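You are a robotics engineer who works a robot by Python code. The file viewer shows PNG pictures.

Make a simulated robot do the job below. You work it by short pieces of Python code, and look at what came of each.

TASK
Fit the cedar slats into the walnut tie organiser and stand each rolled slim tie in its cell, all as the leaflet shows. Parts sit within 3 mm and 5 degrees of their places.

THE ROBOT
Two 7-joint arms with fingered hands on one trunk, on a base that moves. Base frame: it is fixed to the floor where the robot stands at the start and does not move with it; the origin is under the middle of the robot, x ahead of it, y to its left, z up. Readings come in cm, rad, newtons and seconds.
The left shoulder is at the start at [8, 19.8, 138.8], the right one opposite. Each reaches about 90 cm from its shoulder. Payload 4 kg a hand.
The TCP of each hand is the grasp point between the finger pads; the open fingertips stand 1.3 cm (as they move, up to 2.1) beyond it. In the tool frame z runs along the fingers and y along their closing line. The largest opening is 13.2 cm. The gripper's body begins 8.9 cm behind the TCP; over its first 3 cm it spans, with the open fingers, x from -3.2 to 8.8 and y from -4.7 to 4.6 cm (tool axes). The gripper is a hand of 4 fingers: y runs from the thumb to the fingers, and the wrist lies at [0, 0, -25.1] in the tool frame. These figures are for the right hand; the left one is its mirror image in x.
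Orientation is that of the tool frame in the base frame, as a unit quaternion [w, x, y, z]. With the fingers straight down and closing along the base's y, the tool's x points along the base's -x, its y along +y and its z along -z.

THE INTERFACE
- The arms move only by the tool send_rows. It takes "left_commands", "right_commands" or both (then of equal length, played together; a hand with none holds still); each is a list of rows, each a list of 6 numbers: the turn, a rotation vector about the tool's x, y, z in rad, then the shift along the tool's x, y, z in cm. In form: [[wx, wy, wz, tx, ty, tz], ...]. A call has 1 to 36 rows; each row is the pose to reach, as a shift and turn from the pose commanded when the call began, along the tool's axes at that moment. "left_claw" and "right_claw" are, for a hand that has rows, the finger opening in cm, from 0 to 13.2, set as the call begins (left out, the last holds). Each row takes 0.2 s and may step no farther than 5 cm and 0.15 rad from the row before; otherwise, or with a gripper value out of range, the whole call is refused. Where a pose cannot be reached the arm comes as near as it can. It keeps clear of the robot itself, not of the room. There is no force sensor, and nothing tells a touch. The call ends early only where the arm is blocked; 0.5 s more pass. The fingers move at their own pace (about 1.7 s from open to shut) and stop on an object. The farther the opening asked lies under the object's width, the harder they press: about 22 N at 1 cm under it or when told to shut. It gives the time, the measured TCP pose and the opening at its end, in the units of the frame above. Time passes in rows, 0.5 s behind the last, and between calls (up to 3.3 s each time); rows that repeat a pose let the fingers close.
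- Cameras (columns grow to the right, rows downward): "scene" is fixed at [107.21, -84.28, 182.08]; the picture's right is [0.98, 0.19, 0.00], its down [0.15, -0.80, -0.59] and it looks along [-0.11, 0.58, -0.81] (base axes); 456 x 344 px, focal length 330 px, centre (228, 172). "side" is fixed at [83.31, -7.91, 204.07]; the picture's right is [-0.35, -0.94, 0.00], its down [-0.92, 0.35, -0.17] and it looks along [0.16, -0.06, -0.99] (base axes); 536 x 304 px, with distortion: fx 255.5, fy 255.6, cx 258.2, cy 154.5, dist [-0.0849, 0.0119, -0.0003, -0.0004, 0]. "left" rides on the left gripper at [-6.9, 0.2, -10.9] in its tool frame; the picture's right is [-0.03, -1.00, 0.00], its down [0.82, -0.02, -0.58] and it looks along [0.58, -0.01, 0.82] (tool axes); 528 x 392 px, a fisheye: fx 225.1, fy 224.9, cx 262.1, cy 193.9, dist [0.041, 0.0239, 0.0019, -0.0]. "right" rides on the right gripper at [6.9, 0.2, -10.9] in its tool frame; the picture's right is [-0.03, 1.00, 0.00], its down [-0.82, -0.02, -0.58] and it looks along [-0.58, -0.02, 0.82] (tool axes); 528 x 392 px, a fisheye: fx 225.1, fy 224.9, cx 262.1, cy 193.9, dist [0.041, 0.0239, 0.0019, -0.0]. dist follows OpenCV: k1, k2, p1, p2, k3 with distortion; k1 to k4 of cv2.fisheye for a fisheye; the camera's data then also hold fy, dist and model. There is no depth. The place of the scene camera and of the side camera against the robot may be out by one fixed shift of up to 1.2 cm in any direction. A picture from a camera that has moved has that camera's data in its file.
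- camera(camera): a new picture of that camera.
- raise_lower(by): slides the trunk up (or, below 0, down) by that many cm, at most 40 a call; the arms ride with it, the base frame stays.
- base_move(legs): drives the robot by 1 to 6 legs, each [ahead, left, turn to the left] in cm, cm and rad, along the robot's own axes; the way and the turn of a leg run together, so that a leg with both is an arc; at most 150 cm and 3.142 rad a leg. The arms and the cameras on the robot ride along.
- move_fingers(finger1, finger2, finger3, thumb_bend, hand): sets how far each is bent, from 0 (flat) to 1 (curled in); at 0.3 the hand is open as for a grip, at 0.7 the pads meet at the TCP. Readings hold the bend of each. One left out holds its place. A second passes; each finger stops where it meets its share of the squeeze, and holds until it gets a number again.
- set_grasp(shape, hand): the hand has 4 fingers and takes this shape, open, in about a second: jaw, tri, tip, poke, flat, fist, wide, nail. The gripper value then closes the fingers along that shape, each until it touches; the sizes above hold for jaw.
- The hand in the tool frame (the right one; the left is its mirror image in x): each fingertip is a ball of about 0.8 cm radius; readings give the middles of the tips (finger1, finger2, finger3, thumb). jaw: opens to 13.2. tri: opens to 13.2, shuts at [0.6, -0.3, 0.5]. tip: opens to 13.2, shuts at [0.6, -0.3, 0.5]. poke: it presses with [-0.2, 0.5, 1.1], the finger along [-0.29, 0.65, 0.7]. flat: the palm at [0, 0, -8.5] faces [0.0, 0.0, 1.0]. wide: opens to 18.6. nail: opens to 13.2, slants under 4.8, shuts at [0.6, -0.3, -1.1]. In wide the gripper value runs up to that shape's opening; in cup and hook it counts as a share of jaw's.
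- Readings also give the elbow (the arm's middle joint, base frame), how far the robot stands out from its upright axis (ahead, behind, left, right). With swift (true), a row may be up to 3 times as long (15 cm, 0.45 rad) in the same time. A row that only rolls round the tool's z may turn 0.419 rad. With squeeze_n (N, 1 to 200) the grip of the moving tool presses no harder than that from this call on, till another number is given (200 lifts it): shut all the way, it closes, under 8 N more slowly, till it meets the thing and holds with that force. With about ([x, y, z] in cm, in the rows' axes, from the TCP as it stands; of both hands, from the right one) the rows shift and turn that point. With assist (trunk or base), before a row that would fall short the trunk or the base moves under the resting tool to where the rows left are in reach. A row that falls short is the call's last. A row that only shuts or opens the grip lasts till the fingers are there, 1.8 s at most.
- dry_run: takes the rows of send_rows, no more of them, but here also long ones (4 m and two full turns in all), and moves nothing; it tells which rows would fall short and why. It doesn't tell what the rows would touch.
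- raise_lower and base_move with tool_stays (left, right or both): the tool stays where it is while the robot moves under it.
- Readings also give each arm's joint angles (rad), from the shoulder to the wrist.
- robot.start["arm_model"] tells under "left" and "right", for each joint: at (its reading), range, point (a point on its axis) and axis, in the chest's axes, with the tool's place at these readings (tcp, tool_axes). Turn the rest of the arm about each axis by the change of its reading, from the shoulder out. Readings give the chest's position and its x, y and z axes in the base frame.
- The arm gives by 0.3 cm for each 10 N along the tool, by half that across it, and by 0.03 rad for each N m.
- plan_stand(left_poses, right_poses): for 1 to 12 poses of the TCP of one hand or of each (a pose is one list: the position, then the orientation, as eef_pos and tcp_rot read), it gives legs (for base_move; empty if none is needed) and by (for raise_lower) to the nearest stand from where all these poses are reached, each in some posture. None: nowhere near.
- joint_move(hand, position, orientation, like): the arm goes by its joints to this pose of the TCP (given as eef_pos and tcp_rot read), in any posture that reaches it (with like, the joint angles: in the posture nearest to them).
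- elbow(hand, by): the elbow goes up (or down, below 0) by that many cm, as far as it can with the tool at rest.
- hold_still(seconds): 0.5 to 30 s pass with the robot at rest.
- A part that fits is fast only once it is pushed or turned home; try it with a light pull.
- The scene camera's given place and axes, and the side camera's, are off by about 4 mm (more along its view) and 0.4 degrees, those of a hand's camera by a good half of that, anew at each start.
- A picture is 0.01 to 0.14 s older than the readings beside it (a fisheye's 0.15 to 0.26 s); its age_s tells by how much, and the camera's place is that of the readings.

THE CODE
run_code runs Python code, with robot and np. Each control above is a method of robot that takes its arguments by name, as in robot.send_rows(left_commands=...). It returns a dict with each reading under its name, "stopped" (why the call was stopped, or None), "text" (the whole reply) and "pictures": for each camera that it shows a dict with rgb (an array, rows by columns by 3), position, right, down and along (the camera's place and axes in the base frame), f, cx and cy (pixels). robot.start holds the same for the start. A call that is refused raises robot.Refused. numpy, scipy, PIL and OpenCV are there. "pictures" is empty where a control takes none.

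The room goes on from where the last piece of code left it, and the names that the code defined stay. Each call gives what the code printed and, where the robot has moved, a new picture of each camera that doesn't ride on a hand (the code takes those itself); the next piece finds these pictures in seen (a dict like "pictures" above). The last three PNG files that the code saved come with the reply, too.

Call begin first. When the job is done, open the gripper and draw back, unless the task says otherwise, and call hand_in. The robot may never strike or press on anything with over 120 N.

Request:
begin()

```text
The code runs in /workdir/runs/start0.
time: 0.0
left_eef_pos: [53.05, -1.74, 98.35]
left_tcp_rot: [0.0, 0.0, 1.0, 0.0]
left_opening: 13.18
left_shape: jaw
left_bend: [0.3, 0.3, 0.3, 0.3]
left_fingertips: [[-1.77, 7.4, 0.48], [1.84, 7.33, 0.49], [1.86, -7.32, 0.53], [-1.81, -7.42, 0.47]]
left_joint angles: [-0.445, 0.513, 0.101, 1.442, 1.869, 2.836, -2.398]
left_elbow: [26.5, 10.95, 112.52]
right_eef_pos: [38.58, -36.23, 95.74]
right_tcp_rot: [0.0, 0.0, 1.0, 0.001]
right_opening: 13.17
right_shape: jaw
right_bend: [0.3, 0.3, 0.3, 0.3]
right_fingertips: [[1.76, 7.39, 0.5], [-1.9, 7.38, 0.47], [-1.79, -7.37, 0.44], [1.86, -7.34, 0.51]]
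right_joint angles: [0.494, -0.342, 0.86, 1.529, 1.906, 2.798, -0.161]
right_elbow: [13.07, -22.37, 110.24]
trunk travel left (down, up): [-79.7, 4.3]
robot x, y, heading: [-0.22, -0.03, 0.001]
stands out: [62.4, 27.5, 28.7, 44.5]
chest position: [0.21, -0.26, 138.69]
chest axes: [[1.0, 0.0, -0.0021], [0.0, 1.0, 0.001], [0.0021, -0.001, 1.0]]
at 0 s; pictures: scene, side
```

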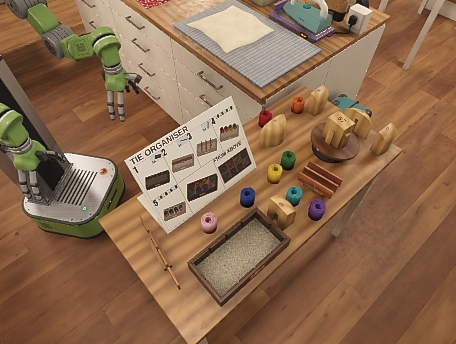

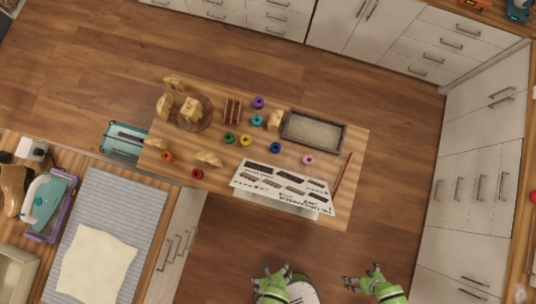

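```python
from PIL import Image
import cv2, os
print(robot.start.keys())
print(robot.start['arm_model'])
def save(name, rgb, s=1, box=None):
    im=Image.fromarray(np.asarray(rgb).astype(np.uint8))
    if box: im=im.crop(box)
    if s!=1: im=im.resize((int(im.width*s),int(im.height*s)),Image.LANCZOS)
    im.save(name)
P=robot.start['pictures']
for k in P: print(k,{a:b for a,b in P[k].items() if a!='rgb'})
save('a.png',P['scene']['rgb'],4,(90,70,410,344))
save('b.png',P['side']['rgb'],5,(120,60,390,240))
print(os.getcwd())
```

```text
dict_keys(['stopped', 'text', 'time', 'left_eef_pos', 'left_tcp_rot', 'left_opening', 'left_shape', 'left_bend', 'left_fingertips', 'left_joint angles', 'left_elbow', 'right_eef_pos', 'right_tcp_rot', 'right_opening', 'right_shape', 'right_bend', 'right_fingertips', 'right_joint angles', 'right_elbow', 'trunk travel left (down, up)', 'robot x, y, heading', 'stands out', 'chest position', 'chest axes', 'pictures', 'arm_model'])
{'left': {'at': [-0.44523, 0.51295, 0.10193, 1.44129, 1.86837, 2.83686, -2.39861], 'range': [[-1.8675, 1.8675], [-1.15192, 2.16421], [-0.45379, 1.65806], [0.03491, 2.56563], [-2.86234, 2.86234], [-2.86234, 2.86234], [-3.00197, 3.00197]], 'point': [[7.68, 19.9, 10.02], [7.7, 19.89, 0.01], [15.17, 16.33, -14.6], [26.6, 10.88, -26.21], [35.91, 6.44, -24.82], [52.45, -1.45, -15.1], [52.47, -1.46, -22.1]], 'axis': [[-0.0021, 0.001, 1.0], [-0.4306, -0.9025, 0.0], [-0.4306, -0.9025, 0.0], [-0.4306, -0.9025, 0.0], [-0.7974, 0.3804, -0.4685], [-0.6395, 0.5865, 0.4971], [-0.0035, 0.0014, 1.0]], 'slides': [False, False, False, False, False, False, False], 'tcp': [52.54, -1.49, -40.24], 'tool_axes': [[-1.0, 0.0, -0.0035], [0.0, 1.0, -0.0014], [0.0035, -0.0014, -1.0]]}, 'right': {'at': [0.49445, -0.34278, 0.85957, 1.52891, 1.90573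, 2.79776, -0.15987], 'range': [[-1.8675, 1.8675], [-1.15192, 2.16421], [-0.45379, 1.65806], [0.03491, 2.56563], [-2.86234, 2.86234], [-2.86234, 2.86234], [-3.00197, 3.00197]], 'point': [[7.68, -19.6, 10.06], [7.7, -19.61, 0.05], [2.77, -16.95, -15.78], [12.86, -22.39, -28.57], [21.95, -27.29, -27.29], [38.17, -36.03, -17.76], [38.2, -36.04, -24.76]], 'axis': [[0.0021, -0.001, -1.0], [-0.4746, -0.8802, -0.0001], [-0.4746, -0.8802, -0.0001], [-0.4746, -0.8802, -0.0001], [0.7818, -0.4216, 0.4593], [0.8568, -0.1385, -0.4966], [0.0039, -0.0011, -1.0]], 'slides': [False, False, False, False, False, False, False], 'tcp': [38.27, -36.06, -42.89], 'tool_axes': [[-1.0, 0.0001, -0.0039], [0.0001, 1.0, -0.0011], [0.0039, -0.0011, -1.0]]}}
scene {'position': array([107.21, -84.28, 182.08]), 'right': array([0.9819, 0.1894, 0.    ]), 'down': array([ 0.1535, -0.7956, -0.586 ]), 'along': array([-0.111 ,  0.5754, -0.8103]), 'f': 330.0, 'cx': 228.0, 'cy': 172.0, 'age_s': 0.022}
right {'position': array([ 31.81, -36.15, 106.64]), 'right': array([2.540e-02, 9.997e-01, 9.000e-04]), 'down': array([ 0.8163, -0.0213,  0.5771]), 'along': array([ 0.577 , -0.0138, -0.8166]), 'f': 225.1, 'cx': 262.1, 'cy': 193.9, 'fy': 224.9, 'dist': array([ 0.041 ,  0.0239,  0.0019, -0.    ]), 'model': 'fisheye', 'age_s': 0.184}
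left {'position': array([ 59.89,  -1.43, 109.29]), 'right': array([ 2.430e-02, -9.997e-01, -6.000e-04]), 'down': array([-0.8157, -0.0201,  0.5782]), 'along': array([-0.578 , -0.0135, -0.8159]), 'f': 225.1, 'cx': 262.1, 'cy': 193.9, 'fy': 224.9, 'dist': array([ 0.041 ,  0.0239,  0.0019, -0.    ]), 'model': 'fisheye', 'age_s': 0.189}
side {'position': array([ 83.31,  -7.91, 204.07]), 'right': array([-0.3534, -0.9355,  0.    ]), 'down': array([-0.922 ,  0.3483, -0.1694]), 'along': array([ 0.1584, -0.0599, -0.9856]), 'f': 255.5, 'cx': 258.2, 'cy': 154.5, 'fy': 255.6, 'dist': array([-0.0849,  0.0119, -0.0003, -0.0004,  0.    ]), 'model': 'radial', 'age_s': 0.034}
/workdir/runs/start0
at 0 s; pictures: a.png, b.png
```

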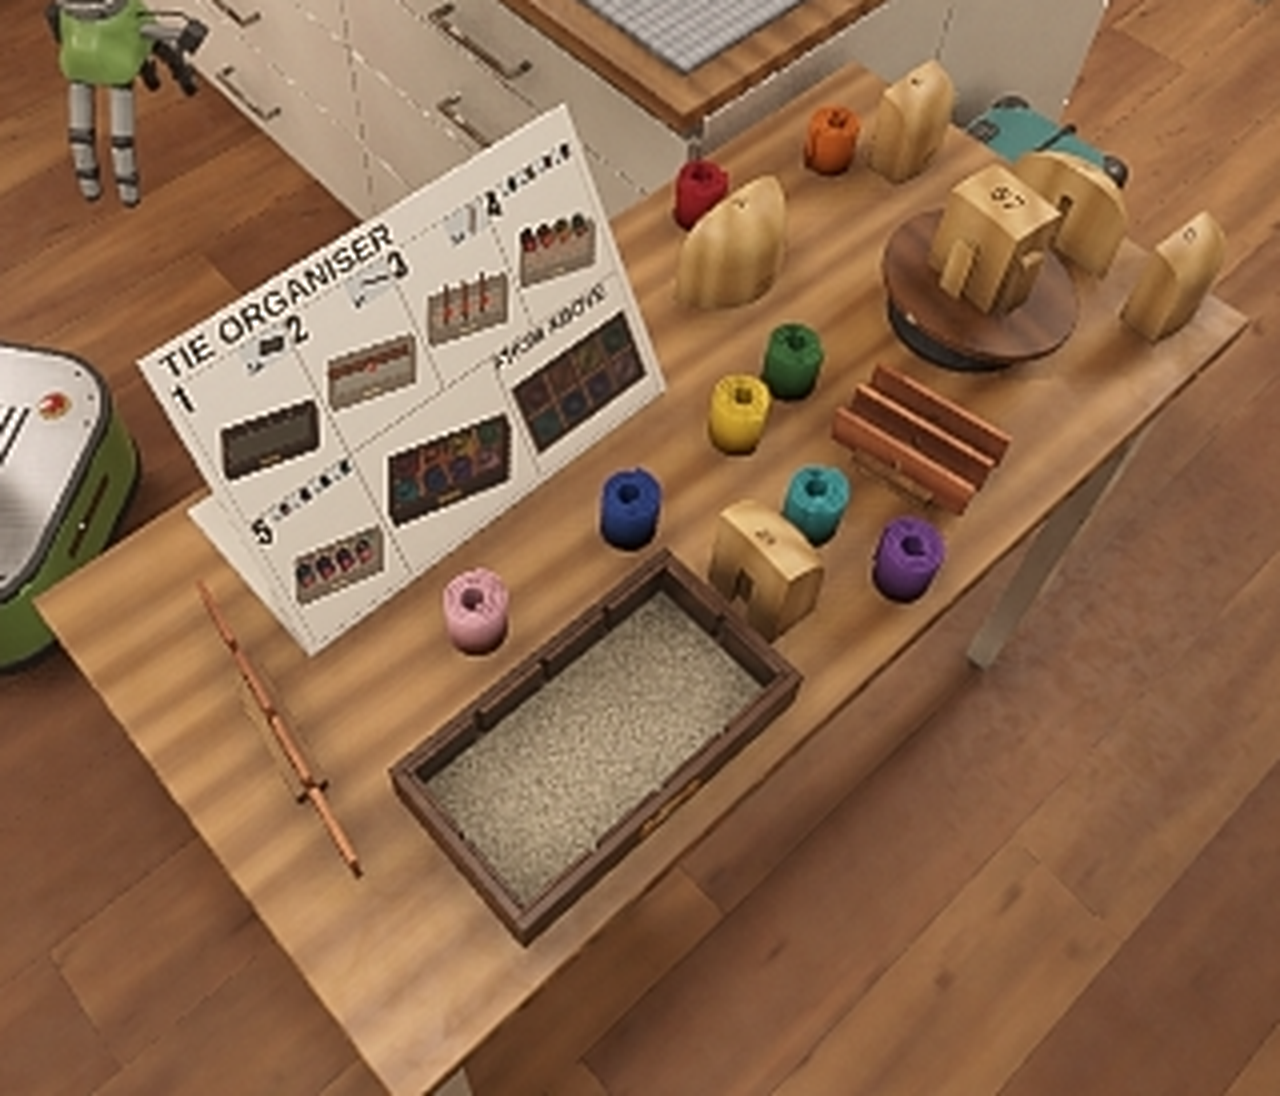

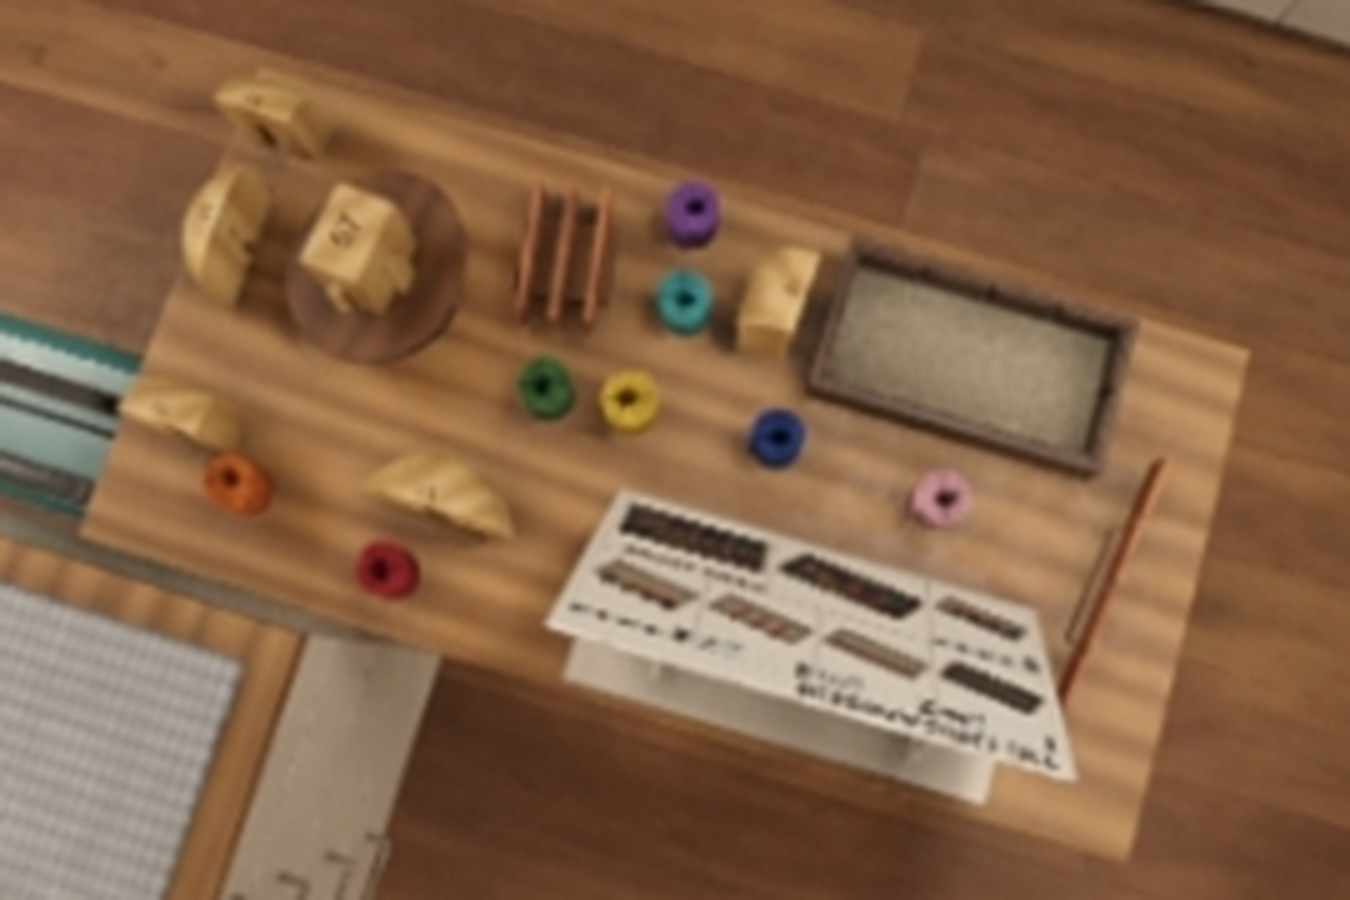

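```python
from scipy.spatial.transform import Rotation as Rot
def camR(c): return np.array([c['right'],c['down'],c['along']]).T
def Kof(c): return np.array([[c['f'],0,c['cx']],[0,c.get('fy',c['f']),c['cy']],[0,0,1.]])
def rays(c,uv):
    uv=np.asarray(uv,float).reshape(-1,1,2); m=c.get('model')
    if m=='fisheye':
        x=(uv[:,0,0]-c['cx'])/c['f']; y=(uv[:,0,1]-c['cy'])/c['fy']
        td=np.hypot(x,y); th=td.copy(); k=c['dist']
        for _ in range(20):
            f=th*(1+k[0]*th**2+k[1]*th**4+k[2]*th**6+k[3]*th**8)-td
            th-=f/(1+3*k[0]*th**2+5*k[1]*th**4+7*k[2]*th**6+9*k[3]*th**8)
        s=np.sin(th)/np.maximum(td,1e-12)
        d=np.c_[x*s,y*s,np.cos(th)]
    else:
        n=cv2.undistortPoints(uv,Kof(c),np.array(c['dist']) if m=='radial' else None).reshape(-1,2)
        d=np.c_[n,np.ones(len(n))]
    d=d@camR(c).T
    return d/np.linalg.norm(d,axis=1)[:,None]
def proj(c,X):
    X=np.asarray(X,float).reshape(-1,3); p=(X-c['position'])@camR(c); m=c.get('model')
    if m=='fisheye':
        r=np.hypot(p[:,0],p[:,1]); th=np.arctan2(r,p[:,2]); k=c['dist']
        td=th*(1+k[0]*th**2+k[1]*th**4+k[2]*th**6+k[3]*th**8); s=td/np.maximum(r,1e-12)
        return np.c_[c['cx']+c['f']*p[:,0]*s,c['cy']+c['fy']*p[:,1]*s]
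    x=p[:,0]/p[:,2]; y=p[:,1]/p[:,2]
    if m=='radial':
        k1,k2,p1,p2,k3=c['dist']; r2=x*x+y*y; g=1+k1*r2+k2*r2**2+k3*r2**3
        x,y=x*g+2*p1*x*y+p2*(r2+2*x*x), y*g+p1*(r2+2*y*y)+2*p2*x*y
    return np.c_[c['cx']+c['f']*x,c['cy']+c.get('fy',c['f'])*y]
def onz(c,uv,z):
    d=rays(c,uv); t=(z-c['position'][2])/d[:,2]
    return c['position']+d*t[:,None]
def tri(obs):
    A=np.zeros((3,3)); b=np.zeros(3); L=[]
    for c,uv in obs:
        d=rays(c,uv)[0]; M=np.eye(3)-np.outer(d,d); A+=M; b+=M@c['position']; L.append((M,c['position']))
    X=np.linalg.solve(A,b)
    return X,[float(np.linalg.norm(M@(X-p))) for M,p in L]
np.set_printoptions(precision=2,suppress=True,linewidth=160)
S0,D0=P['scene'],P['side']
a=lambda x,y:(90+x/4-.5,70+y/4-.5); b=lambda x,y:(120+x/5-.5,60+y/5-.5)
pts={'tabNL':(a(35,600),b(1128,860)),'tabFR':(a(1247,322),b(262,72)),'tabNRb':(a(858,62),b(82,535)),
'pink':(a(471,598),b(946,498)),'blue':(a(629,493),b(778,437)),'teal':(a(818,488),b(685,299)),'purple':(a(912,546),b(696,207)),'yellow':(a(744,396),b(627,397)),'green':(a(797,342),b(541,386)),'red':(a(707,172),b(380,570)),'orange':(a(838,119),b(230,477)),
'box1':(a(390,770),b(1098,476)),'box2':(a(668,548),b(806,392)),'box3':(a(802,677),b(856,240)),'box4':(a(524,930),b(1138,322)),
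'leafTL':(a(137,362),b(1076,778)),'leafTR':(a(564,102),b(546,625)),'leafBR':(a(665,388),b(622,490)),'leafBL':(a(313,655),b(1036,612)),'slatE':(a(357,868),b(1162,460))}
for k,(u,v) in pts.items(): print(k,*tri([(S0,u),(D0,v)]))
def ortho(c,z,x0,x1,y0,y1,s):
    xs=np.arange(x0,x1,1/s); ys=np.arange(y1,y0,-1/s); X,Y=np.meshgrid(xs,ys)
    uv=proj(c,np.c_[X.ravel(),Y.ravel(),np.full(X.size,z)]).astype(np.float32)
    return cv2.remap(np.asarray(c['rgb']),uv[:,0].reshape(X.shape),uv[:,1].reshape(X.shape),cv2.INTER_CUBIC)
def grid(im,x0,x1,y0,y1,s,st):
    im=im.copy()
    for x in np.arange(np.ceil(x0/st)*st,x1,st):
        u=int((x-x0)*s); cv2.line(im,(u,0),(u,im.shape[0]),(0,255,255),1); cv2.putText(im,'%g'%x,(u+2,12),0,.45,(255,255,0),1)
    for y in np.arange(np.ceil(y0/st)*st,y1,st):
        v=int((y1-y)*s); cv2.line(im,(0,v),(im.shape[1],v),(0,255,255),1); cv2.putText(im,'%g'%y,(2,v-2),0,.45,(255,255,0),1)
    return im
B=(-80,330,-300,200,2.2)
save('a.png',grid(ortho(D0,0,*B),*B,50)); save('b.png',grid(ortho(S0,0,*B),*B,50))
save('c.png',np.vstack([P['left']['rgb'],P['right']['rgb']]),1.5)
```

```text
tabNL [ 53.94 -40.75  81.4 ] [0.17618651506503005, 0.1761865150650397]
tabFR [159.55  11.97  80.28] [0.2648255279710645, 0.26482552797111936]
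tabNRb [118.72  43.17  81.24] [0.026344421682102742, 0.026344421682108883]
pink [ 91.48 -36.32  87.06] [0.32550141808679034, 0.32550141808679534]
blue [102.41 -23.82  86.73] [0.34647123979753763, 0.3464712397975325]
teal [118.11 -20.35  86.85] [0.26603191200170007, 0.2660319120017084]
purple [126.27 -24.62  86.98] [0.3766370866652332, 0.3766370866652622]
yellow [110.94 -11.89  87.01] [0.3507692211253343, 0.350769221125287]
green [114.99  -4.63  86.8 ] [0.22990023183271205, 0.22990023183270142]
red [103.9   15.06  87.6 ] [0.023752760996452807, 0.023752760996425235]
orange [116.73  25.44  87.84] [0.3494329754120828, 0.3494329754120761]
box1 [ 88.46 -50.99  85.83] [0.22553076709939446, 0.22553076709941333]
box2 [106.08 -27.97  85.58] [0.009132994766403463, 0.009132994766362385]
box3 [118.09 -37.95  86.55] [0.13114493897526303, 0.1311449389752126]
box4 [100.78 -60.55  86.53] [0.27288757284305293, 0.2728875728430501]
leafTL [ 66.99 -32.56 107.21] [0.26592831816081225, 0.2659283181608307]
leafTR [ 91.88   0.65 107.12] [0.19327062736662048, 0.19327062736663841]
leafBR [103.67  -8.43  81.83] [0.3614863687389165, 0.36148636873890977]
leafBL [ 78.76 -41.4   81.91] [0.08957824380438166, 0.08957824380438781]
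slatE [ 87.73 -58.06  84.32] [0.23543585925022284, 0.23543585925025437]
at 0 s; pictures: a.png, b.png, c.png
```

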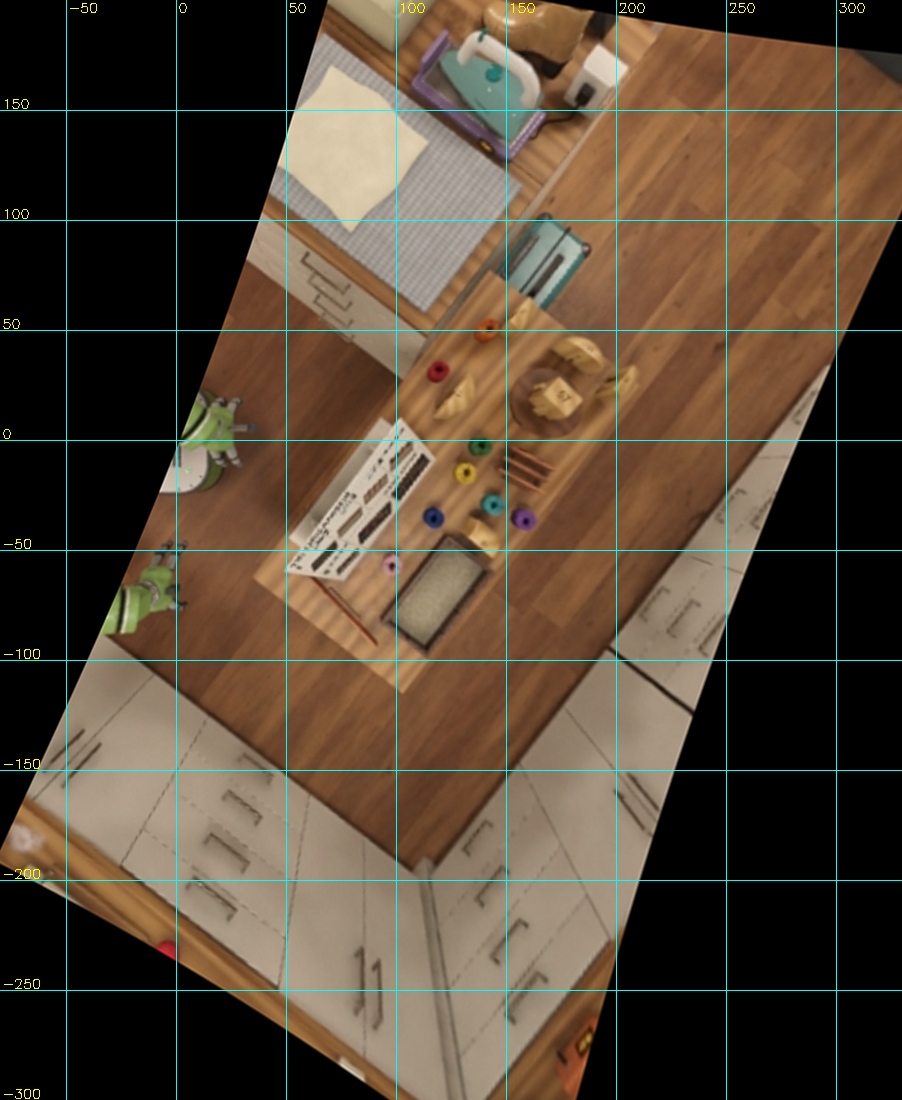

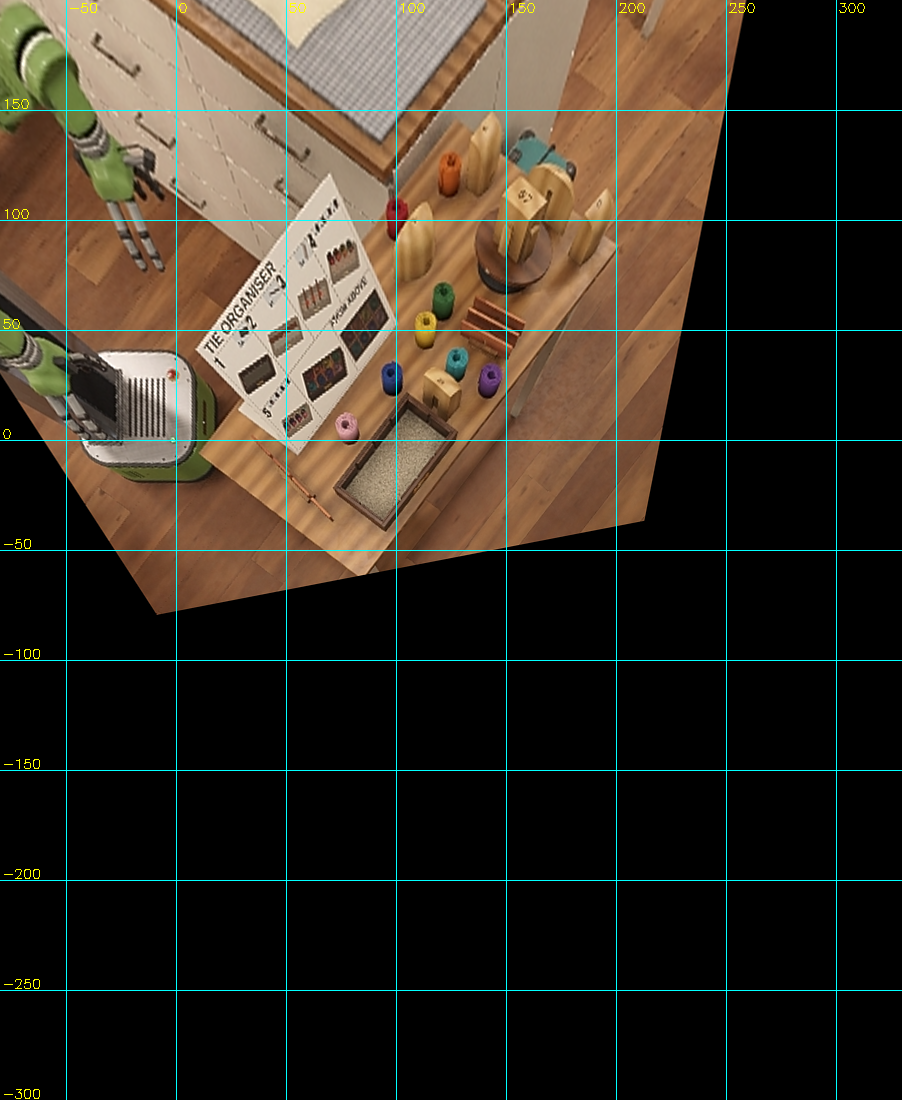

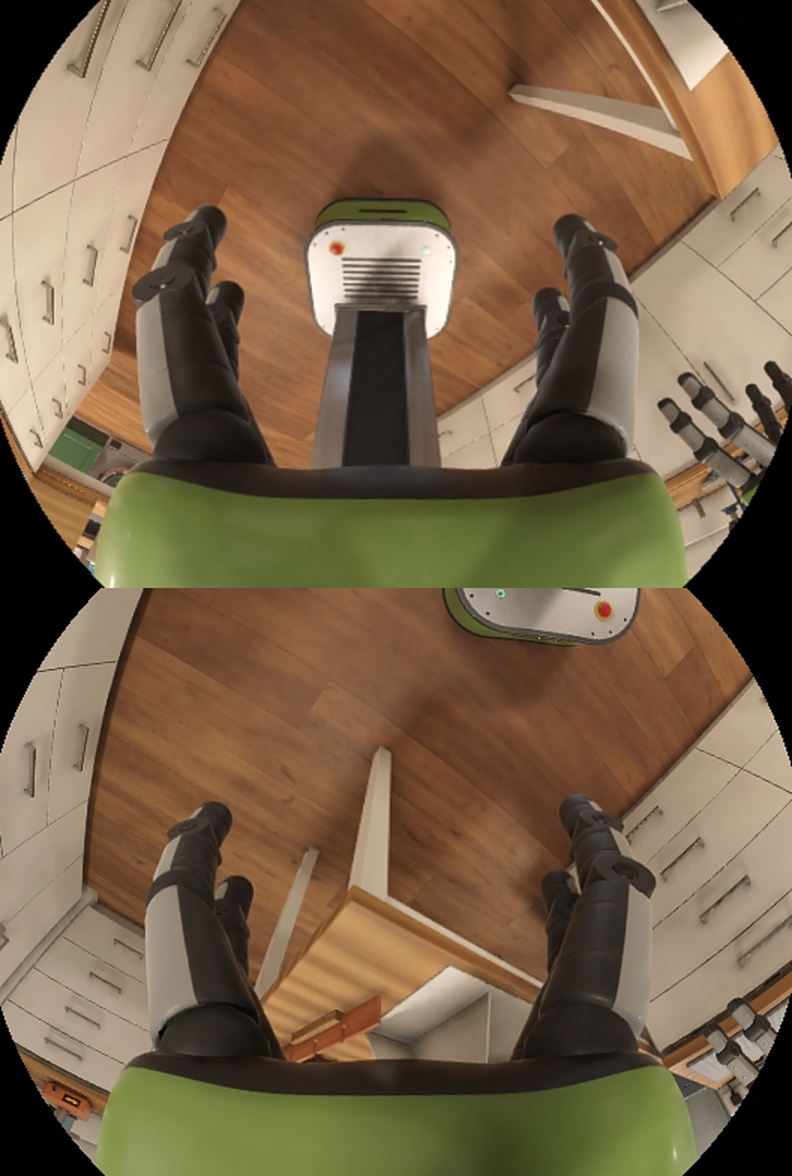

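```python
TH=np.radians(52.3); O_T=np.array([53.94,-40.75,0]); RT=Rot.from_euler('z',TH).as_matrix()
def toT(p): return (np.asarray(p,float)-O_T)@RT
def toB(p): return np.asarray(p,float)@RT.T+O_T
def camT(c):
    c=dict(c); c['position']=toT(c['position'])
    for k in('right','down','along'): c[k]=np.asarray(c[k])@RT
    return c
def q2R(q): return Rot.from_quat([q[1],q[2],q[3],q[0]]).as_matrix()
def R2q(R):
    q=Rot.from_matrix(R).as_quat(); return [float(q[3]),float(q[0]),float(q[1]),float(q[2])]
ST=dict(robot.start)
def upd(r):
    for k,v in r.items():
        if k!='pictures': ST[k]=v
    if r.get('stopped'): print('STOPPED:',r['stopped'])
    return r
def pose(h): return toT(ST[h+'_eef_pos']), RT.T@q2R(ST[h+'_tcp_rot'])
def basepose():
    x,y,a=ST['robot x, y, heading']; p=toT([x,y,0]); return np.array([p[0],p[1],a-TH])
def Rz(d): return Rot.from_euler('z',d,degrees=True).as_matrix()
def Rx(d): return Rot.from_euler('x',d,degrees=True).as_matrix()
def Ry(d): return Rot.from_euler('y',d,degrees=True).as_matrix()
DOWN=np.diag([-1.,1,-1])
def mkrows(p0,R0,wps,step=3.0,astep=0.12):
    rows=[]; pa,Ra=p0,R0
    for p,R in wps:
        p=np.asarray(p,float); rv=Rot.from_matrix(Ra.T@R).as_rotvec()
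        n=max(1,int(np.ceil(max(np.linalg.norm(p-pa)/step,np.linalg.norm(rv)/astep))))
        for i in range(1,n+1):
            pi=pa+(p-pa)*i/n; Ri=Ra@Rot.from_rotvec(rv*i/n).as_matrix(); rows.append((pi,Ri))
        pa,Ra=p,R
    return rows
def rel(p0,R0,rows): return [[float(x) for x in np.r_[Rot.from_matrix(R0.T@R).as_rotvec(),R0.T@(p-p0)]] for p,R in rows]
def show(h):
    p,R=pose(h); e=Rot.from_matrix(R@DOWN.T).as_euler('ZYX',degrees=True)
    print(h,'p',p,'ypr',e,'open',ST[h+'_opening'],'q',np.array(ST[h+'_joint angles']),'t',ST['time'])
def stat():
    show('left');show('right');b=basepose();print('base',b[:2],np.degrees(b[2]).round(2),'out',ST['stands out'],'chest z',ST['chest position'][2])
stat()
def dry(h,wps):
    p0,R0=pose(h); r=robot.dry_run(**{h+'_commands':rel(p0,R0,[(np.asarray(p,float),R) for p,R in wps])}); print(r['text'])
for h,t in(('left',[36,17,108]),('right',[36,-17,108])):
    dry(h,[(toT(t),pose(h)[1])])
```

```text
left p [30.32 24.56 98.35] ypr [-52.3   0.    0. ] open 13.18 q [-0.45  0.51  0.1   1.44  1.87  2.84 -2.4 ] t 0.0
right p [-5.82 14.92 95.74] ypr [-52.3    0.     0.11] open 13.17 q [ 0.49 -0.34  0.86  1.53  1.91  2.8  -0.16] t 0.0
base [-0.9  67.75] -52.24 out [62.4, 27.5, 28.7, 44.5] chest z 138.69
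left hand would fall short: row 1 (row 1: joint 3, 6 at its end (1 is at the shoulder); short by 7.4 cm and 0.0 rad; no clear posture reaches the last pose from here; it does with the base -14.1 cm ahead and 14.1 to the left; it does with the tool turned by [0.192, -0.192, 0.0] rad about the base axes; with assist the robot looks for a place from which the rows are in reach)
left fingertips at the last pose, as now bent (base frame): [[37.6, 24.6, 107.5], [34.0, 24.6, 107.5], [34.0, 9.8, 107.5], [37.6, 9.8, 107.5]]
right hand would fall short: row 1 (row 1: the arm would meet the robot's body; short by 13.7 cm and 0.0 rad; no clear posture reaches the last pose from here; it does with the base -14.1 cm ahead and 14.1 to the left; it does with the tool turned by [0.192, -0.192, 0.0] rad about the base axes; with assist the robot looks for a place from which the rows are in reach)
right fingertips at the last pose, as now bent (base frame): [[34.2, -9.5, 107.4], [37.8, -9.5, 107.4], [37.8, -24.3, 107.4], [34.2, -24.3, 107.4]]
at 0 s; pictures: scene, side
```

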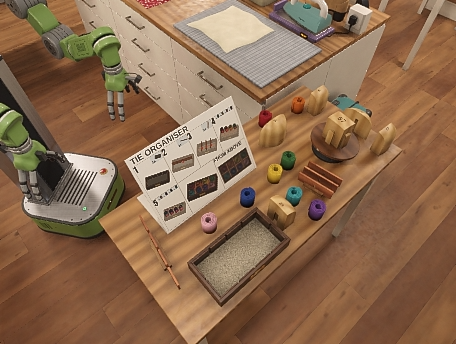

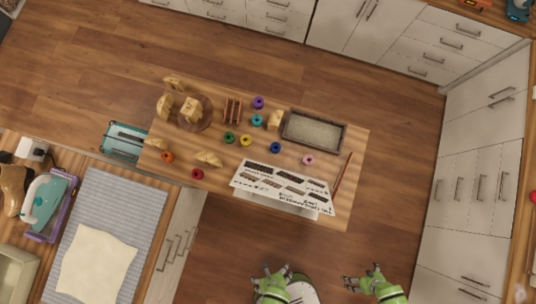

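```python
from scipy.optimize import least_squares
AM=robot.start['arm_model']
def fk(h,q,pts=False):
    m=AM[h]; R=np.eye(3); t=np.zeros(3); J=[]
    for i in range(7):
        ax=np.array(m['axis'][i]); ax=ax/np.linalg.norm(ax); pt=np.array(m['point'][i]); J.append((R@pt+t,R@ax))
        a=q[i]-m['at'][i]; K=np.array([[0,-ax[2],ax[1]],[ax[2],0,-ax[0]],[-ax[1],ax[0],0]])
        Ri=np.eye(3)+np.sin(a)*K+(1-np.cos(a))*K@K
        t=t+R@(pt-Ri@pt); R=R@Ri
    p=R@np.array(m['tcp'])+t; Rt=R@np.array(m['tool_axes']).T
    return (p,Rt,J) if pts else (p,Rt)
def ik(h,p,R,q0=None,n=1,margin=0.03):
    m=AM[h]; lo=np.array(m['range'])[:,0]+margin; hi=np.array(m['range'])[:,1]-margin; out=[]
    for k in range(n):
        qs=np.clip(q0,lo+1e-3,hi-1e-3) if (k==0 and q0 is not None) else lo+(hi-lo)*np.random.rand(7)
        def f(q):
            pp,RR=fk(h,q); return np.r_[pp-p,30*Rot.from_matrix(R.T@RR).as_rotvec(),0.02*(q-qs)]
        s=least_squares(f,qs,bounds=(lo,hi),max_nfev=60); out.append((np.linalg.norm(s.fun[:6]),s.x))
    return sorted(out,key=lambda x:x[0])
for h in('left','right'):
    print(fk(h,ST[h+'_joint angles'])); print(fk(h,np.zeros(7),True))
for h,sg in(('left',1),('right',-1)):
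  for t in([45,17,100],[45,17,106],[48,15,110],[42,17,96]):
    t=np.array(t)*[1,sg,1]; print(h,t,ik(h,t-np.array(ST['chest position']),DOWN,np.array(ST[h+'_joint angles'])))
```

```text
(array([ 52.54,  -1.47, -40.26]), array([[-1., -0.,  0.],
       [-0.,  1., -0.],
       [-0., -0., -1.]]))
(array([  7.88,  19.8 , -89.22]), array([[-0.,  1.,  0.],
       [ 1.,  0., -0.],
       [-0.,  0., -1.]]), [(array([ 7.68, 19.9 , 10.02]), array([-0.,  0.,  1.])), (array([ 7.7 , 19.89,  0.01]), array([ 0., -1.,  0.])), (array([  7.74,  19.88, -16.78]), array([ 0., -1.,  0.])), (array([ 11.38,  19.86, -33.57]), array([ 0., -1.,  0.])), (array([  7.79,  19.85, -43.34]), array([-0.,  0.,  1.])), (array([  7.83,  19.83, -64.08]), array([-0.  , -0.87,  0.5 ])), (array([  7.85,  19.82, -71.08]), array([-0.,  0.,  1.]))])
(array([ 38.32, -36.06, -42.84]), array([[-1.  , -0.  ,  0.01],
       [-0.  ,  1.  , -0.  ],
       [-0.01, -0.  , -1.  ]]))
(array([  7.89, -19.7 , -89.17]), array([[ 0.,  1.,  0.],
       [ 1., -0., -0.],
       [-0.,  0., -1.]]), [(array([  7.68, -19.6 ,  10.06]), array([ 0., -0., -1.])), (array([  7.7 , -19.61,   0.05]), array([-0., -1.,  0.])), (array([  7.74, -19.63, -16.74]), array([-0., -1.,  0.])), (array([ 11.38, -19.65, -33.53]), array([-0., -1.,  0.])), (array([  7.8 , -19.65, -43.29]), array([ 0., -0., -1.])), (array([  7.84, -19.68, -64.04]), array([ 0.  , -0.87, -0.5 ])), (array([  7.85, -19.68, -71.04]), array([ 0., -0., -1.]))])
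left [ 45  17 100] [(np.float64(7.34121029157173e-05), array([-0.07, -0.38,  1.19,  1.24,  1.87,  2.83, -2.77]))]
left [ 45  17 106] [(np.float64(0.17306757365499173), array([-0.07, -0.51,  1.63,  0.94,  1.87,  2.83, -2.77]))]
left [ 48  15 110] [(np.float64(1.7654846346821558), array([-0.12, -0.3 ,  1.63,  0.75,  1.87,  2.83, -2.72]))]
left [42 17 96] [(np.float64(6.643914073895278e-05), array([-0.08, -0.36,  0.88,  1.54,  1.87,  2.83, -2.76]))]
right [ 45 -17 100] [(np.float64(3.11951554120844e-05), array([-0.08, -0.38,  1.19,  1.24,  1.87,  2.83,  0.38]))]
right [ 45 -17 106] [(np.float64(0.131938795491116), array([-0.08, -0.51,  1.63,  0.94,  1.87,  2.83,  0.38]))]
right [ 48 -15 110] [(np.float64(1.716825211981273), array([-0.12, -0.3 ,  1.63,  0.75,  1.87,  2.83,  0.42]))]
right [ 42 -17  96] [(np.float64(1.6957761838065046e-05), array([-0.08, -0.36,  0.87,  1.54,  1.87,  2.83,  0.39]))]
at 0 s; pictures: none, as the robot has not moved
```

```python
CMD={}
def move(h,wps,claw=None,step=3.0,astep=0.12,hold=0,fromcmd=False,quiet=False,**kw):
    if isinstance(wps,tuple): wps=[wps]
    p0,R0=CMD[h] if (fromcmd and h in CMD) else pose(h)
    rows=mkrows(p0,R0,wps,step,astep); rows+= [rows[-1]]*hold
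    while rows:
        ch,rows=rows[:36],rows[36:]
        a={h+'_commands':rel(p0,R0,ch)}
        if claw is not None: a[h+'_claw']=float(claw); claw=None
        r=upd(robot.send_rows(**a,**kw)); p0,R0=ch[-1]; CMD[h]=(p0,R0)
        if r.get('stopped'): CMD.pop(h); break
    p,R=pose(h); e=p-np.asarray(wps[-1][0]); ea=np.degrees(Rot.from_matrix(R@wps[-1][1].T).as_rotvec())
    if not quiet or np.linalg.norm(e)>0.5: print(h,'at',p,'err',e,'aerr',ea,'open',ST[h+'_opening'])
    return r
r=move('right',(toT([45,-17,100]),pose('right')[1])) if False else None
r=move('left',(toT([45,16,100]),pose('left')[1]),claw=6)
r=move('right',(toT([45,-17,100]),pose('right')[1]),claw=6)
print(r['text'], r['pictures'].keys())
upd(robot.raise_lower(by=3.5)); stat()
B=(-130,180,-190,130,3)
save('a.png',grid(ortho(camT(D0),0,*B),*B,20))
B=(-130,130,-60,220,3)
save('b.png',grid(ortho(camT(P['left']),0,*B),*B,20))
```

```text
left at [ 39.55  41.97 100.16] err [0.12 0.19 0.16] aerr [-0.16  0.02 -0.  ] open 5.08
right at [ 13.48  21.61 100.06] err [0.16 0.01 0.06] aerr [-0.12  0.34  0.  ] open 5.23
time: 3.9
left_eef_pos: [44.99, 16.1, 100.13]
left_tcp_rot: [0.0, 0.0, 1.0, 0.0]
left_opening: 6.04
left_shape: jaw
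left_bend: [0.52, 0.52, 0.52, 0.51]
left_fingertips: [[-1.82, 3.8, 0.54], [1.81, 3.78, 0.45], [1.8, -3.75, 0.54], [-1.75, -3.82, 0.58]]
left_joint angles: [-0.098, -0.403, 1.166, 1.232, 2.035, 2.649, -2.578]
left_elbow: [15.52, 19.03, 116.11]
right_eef_pos: [45.09, -16.87, 100.06]
right_tcp_rot: [-0.001, 0.0, 1.0, -0.002]
right_opening: 5.23
right_shape: jaw
right_bend: [0.56, 0.56, 0.56, 0.53]
right_fingertips: [[1.76, 3.05, 0.53], [-1.79, 3.11, 0.42], [-1.75, -3.13, 0.54], [1.78, -3.59, 0.53]]
right_joint angles: [-0.077, -0.284, 0.942, 1.407, 1.824, 2.882, 0.332]
right_elbow: [16.66, -18.89, 113.93]
right joints allow a turn about the tool's z of: [2.618, -3.84]
trunk travel left (down, up): [-81.6, 2.4]
robot x, y, heading: [-0.22, -0.03, 0.001]
stands out: [54.4, 27.5, 27.5, 27.5]
chest position: [0.32, 0.04, 141.16]
chest axes: [[1.0, -0.0001, -0.0021], [0.0001, 1.0, -0.0004], [0.0021, 0.0004, 1.0]] dict_keys([])
left p [ 39.6   41.93 101.87] ypr [-52.3   0.    0. ] open 6.04 q [-0.1  -0.41  1.17  1.23  2.03  2.65 -2.58] t 4.9
right p [ 13.32  21.67 101.94] ypr [-52.3    0.11   0.11] open 5.99 q [-0.07 -0.3   0.97  1.39  1.85  2.86  0.35] t 4.9
base [-0.9  67.75] -52.24 out [54.4, 27.5, 27.5, 27.5] chest z 142.87
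at 5 s; pictures: scene, side, a.png, b.png
```

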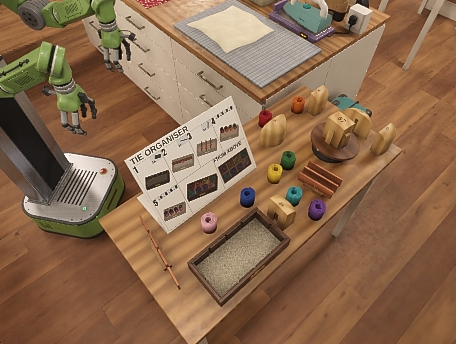

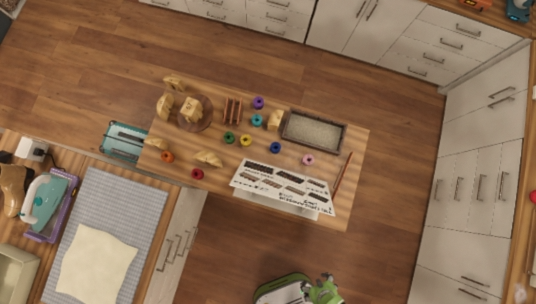

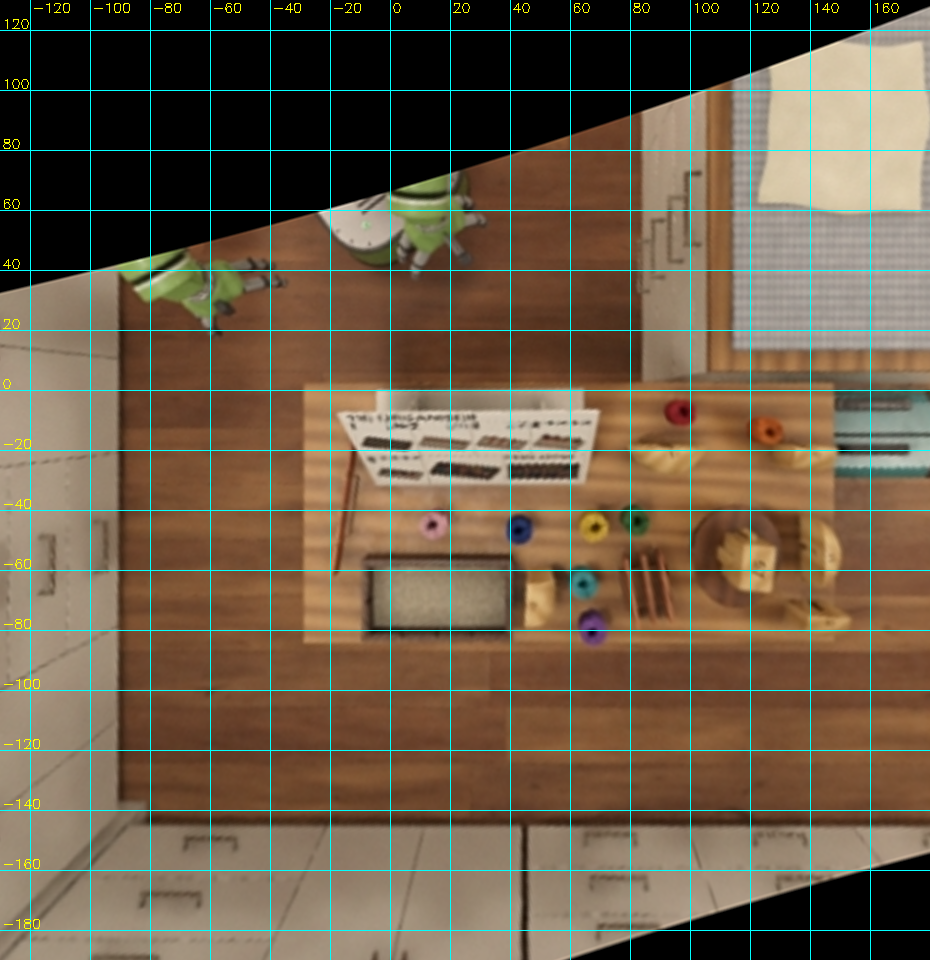

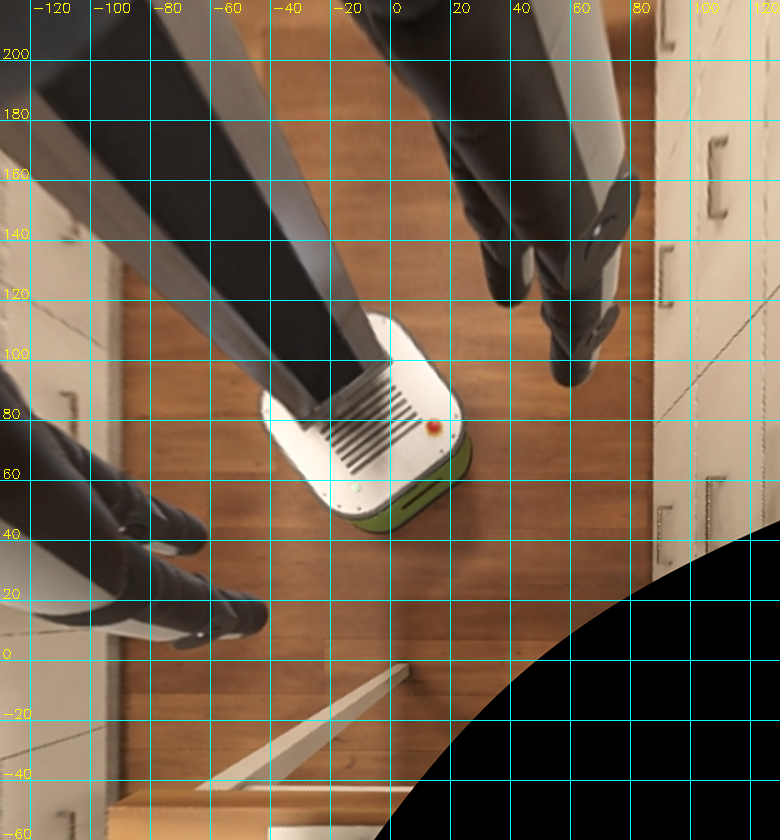

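```python
def drive(u,v,hd=None,**kw):
    b=basepose(); legs=[]
    a=b[2]; d=np.array([u,v])-b[:2]
    legs=[[float(d@[np.cos(a),np.sin(a)]),float(d@[-np.sin(a),np.cos(a)]),0.]]
    if np.linalg.norm(d)<0.3: legs=[]
    if hd is not None:
        t=(np.radians(hd)-a+np.pi)%(2*np.pi)-np.pi
        if abs(t)>0.004: legs.append([0.,0.,float(t)])
    if legs: r=upd(robot.base_move(legs=legs,**kw))
    CMD.clear(); b=basepose(); print('base',b[:2],np.degrees(b[2]).round(2),'t',ST['time'])
drive(-0.9,67.75,-90)
drive(-41,60,-90)
drive(-41,0,-90)
stat()
```

```text
base [-0.36 67.56] -89.71 t 7.5
base [-41.33  60.21] -90.0 t 10.4
base [-40.89  -0.54] -90.97 t 14.3
left p [-25.92 -45.99 101.97] ypr [-90.73   0.25   0.03] open 6.04 q [-0.1  -0.41  1.18  1.23  2.03  2.65 -2.58] t 14.3
right p [-58.95 -45.65 101.84] ypr [-90.84   0.04   0.11] open 5.99 q [-0.08 -0.3   0.97  1.4   1.85  2.86  0.35] t 14.3
base [-40.89  -0.54] -90.97 out [54.5, 27.5, 27.5, 27.5] chest z 142.9
at 14 s; pictures: scene, side
```

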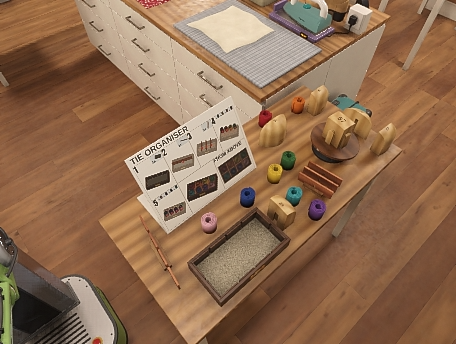

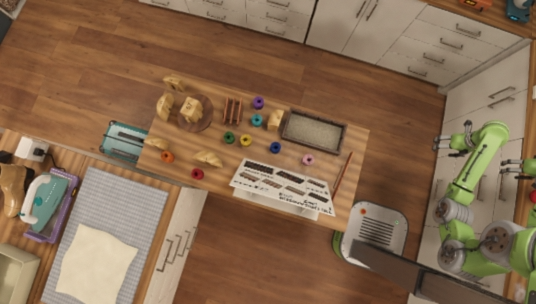

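```python
drive(-42,-74,0)
drive(-35,-97,90)
drive(20,-97,90)
stat()
```

```text
base [-42.5  -74.61] -0.73 t 22.8
base [-35.09 -96.75] 88.53 t 28.3
base [ 20.25 -97.16] 90.82 t 32.3
left p [  3.58 -52.16 101.96] ypr [90.72  0.04  0.11] open 6.04 q [-0.1  -0.41  1.17  1.23  2.03  2.65 -2.58] t 32.3
right p [ 36.82 -51.67 101.84] ypr [90.61  0.15  0.07] open 5.99 q [-0.07 -0.3   0.97  1.39  1.85  2.86  0.35] t 32.3
base [ 20.25 -97.16] 90.82 out [54.4, 27.5, 27.5, 27.5] chest z 142.84
at 32 s; pictures: scene, side
```

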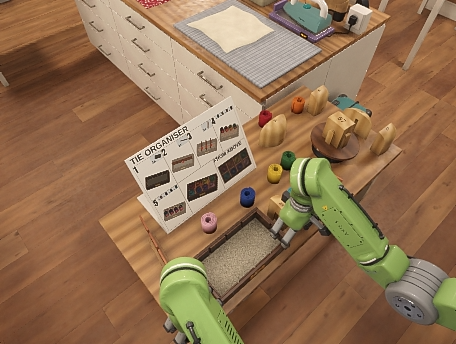

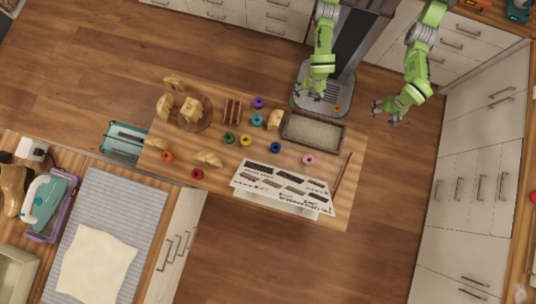

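```python
CAMOFF={'right':np.array([6.9,0.2,-10.9]),'left':np.array([-6.9,0.2,-10.9])}
def Rd(yaw,pitch=0,roll=0): return Rz(yaw)@Ry(-pitch)@Rx(roll)@DOWN
def campose(h,cp,R): return (np.asarray(cp,float)-R@CAMOFF[h],R)
SH={}
def snap(h,name=None):
    r=robot.camera(camera=h); c=camT(r['pictures'][h]); upd(r) if 'left_eef_pos' in r else None
    if h in('left','right'): c['tcp']=pose(h); c['tips']=np.array(ST[h+'_fingertips']); c['hand']=h
    if name: SH[name]=c
    return c
def plane(c,o,ex,ey,w,hh,s):
    xs=np.arange(0,w,1/s); ys=np.arange(0,hh,1/s); X,Y=np.meshgrid(xs,ys)
    Pp=np.asarray(o)+X.reshape(-1,1)*np.asarray(ex)+Y.reshape(-1,1)*np.asarray(ey)
    uv=proj(c,Pp).astype(np.float32)
    return cv2.remap(np.asarray(c['rgb']),uv[:,0].reshape(X.shape),uv[:,1].reshape(X.shape),cv2.INTER_CUBIC)
LO=toT([66.99,-32.56,107.21]); LX=toT([91.88,0.65,107.12])-LO; LY=toT([78.76,-41.4,81.91])-LO; print(LO,LX,LY); LX/=np.linalg.norm(LX); LY/=np.linalg.norm(LY)
w=campose('right',[35.3,-36.7,108.5],Rd(90,42)); print(w)
dry('right',[w])
move('right',w,claw=13.2); upd(robot.hold_still(seconds=1))
c=snap('right','leaf0'); save('a.png',c['rgb'][::-1,::-1],2); save('b.png',plane(c,LO-LX-LY,LX,LY,44,32,30))
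```

```text
[ 14.46  -5.32 107.21] [41.5   0.62 -0.09] [  0.2  -14.72 -25.3 ]
(array([ 35.5 , -24.28, 105.02]), array([[-0.  , -1.  ,  0.  ],
       [-0.74,  0.  ,  0.67],
       [-0.67,  0.  , -0.74]]))
every row is in reach
right fingertips at the last pose, as now bent (base frame): [[93.3, -31.3, 103.6], [91.2, -29.7, 106.0], [95.7, -23.8, 106.0], [97.9, -25.3, 103.6]]
right at [ 35.34 -23.99 105.03] err [-0.16  0.29  0.01] aerr [-0.22  0.21  0.17] open 13.16
at 36 s; pictures: scene, side, a.png, b.png
```

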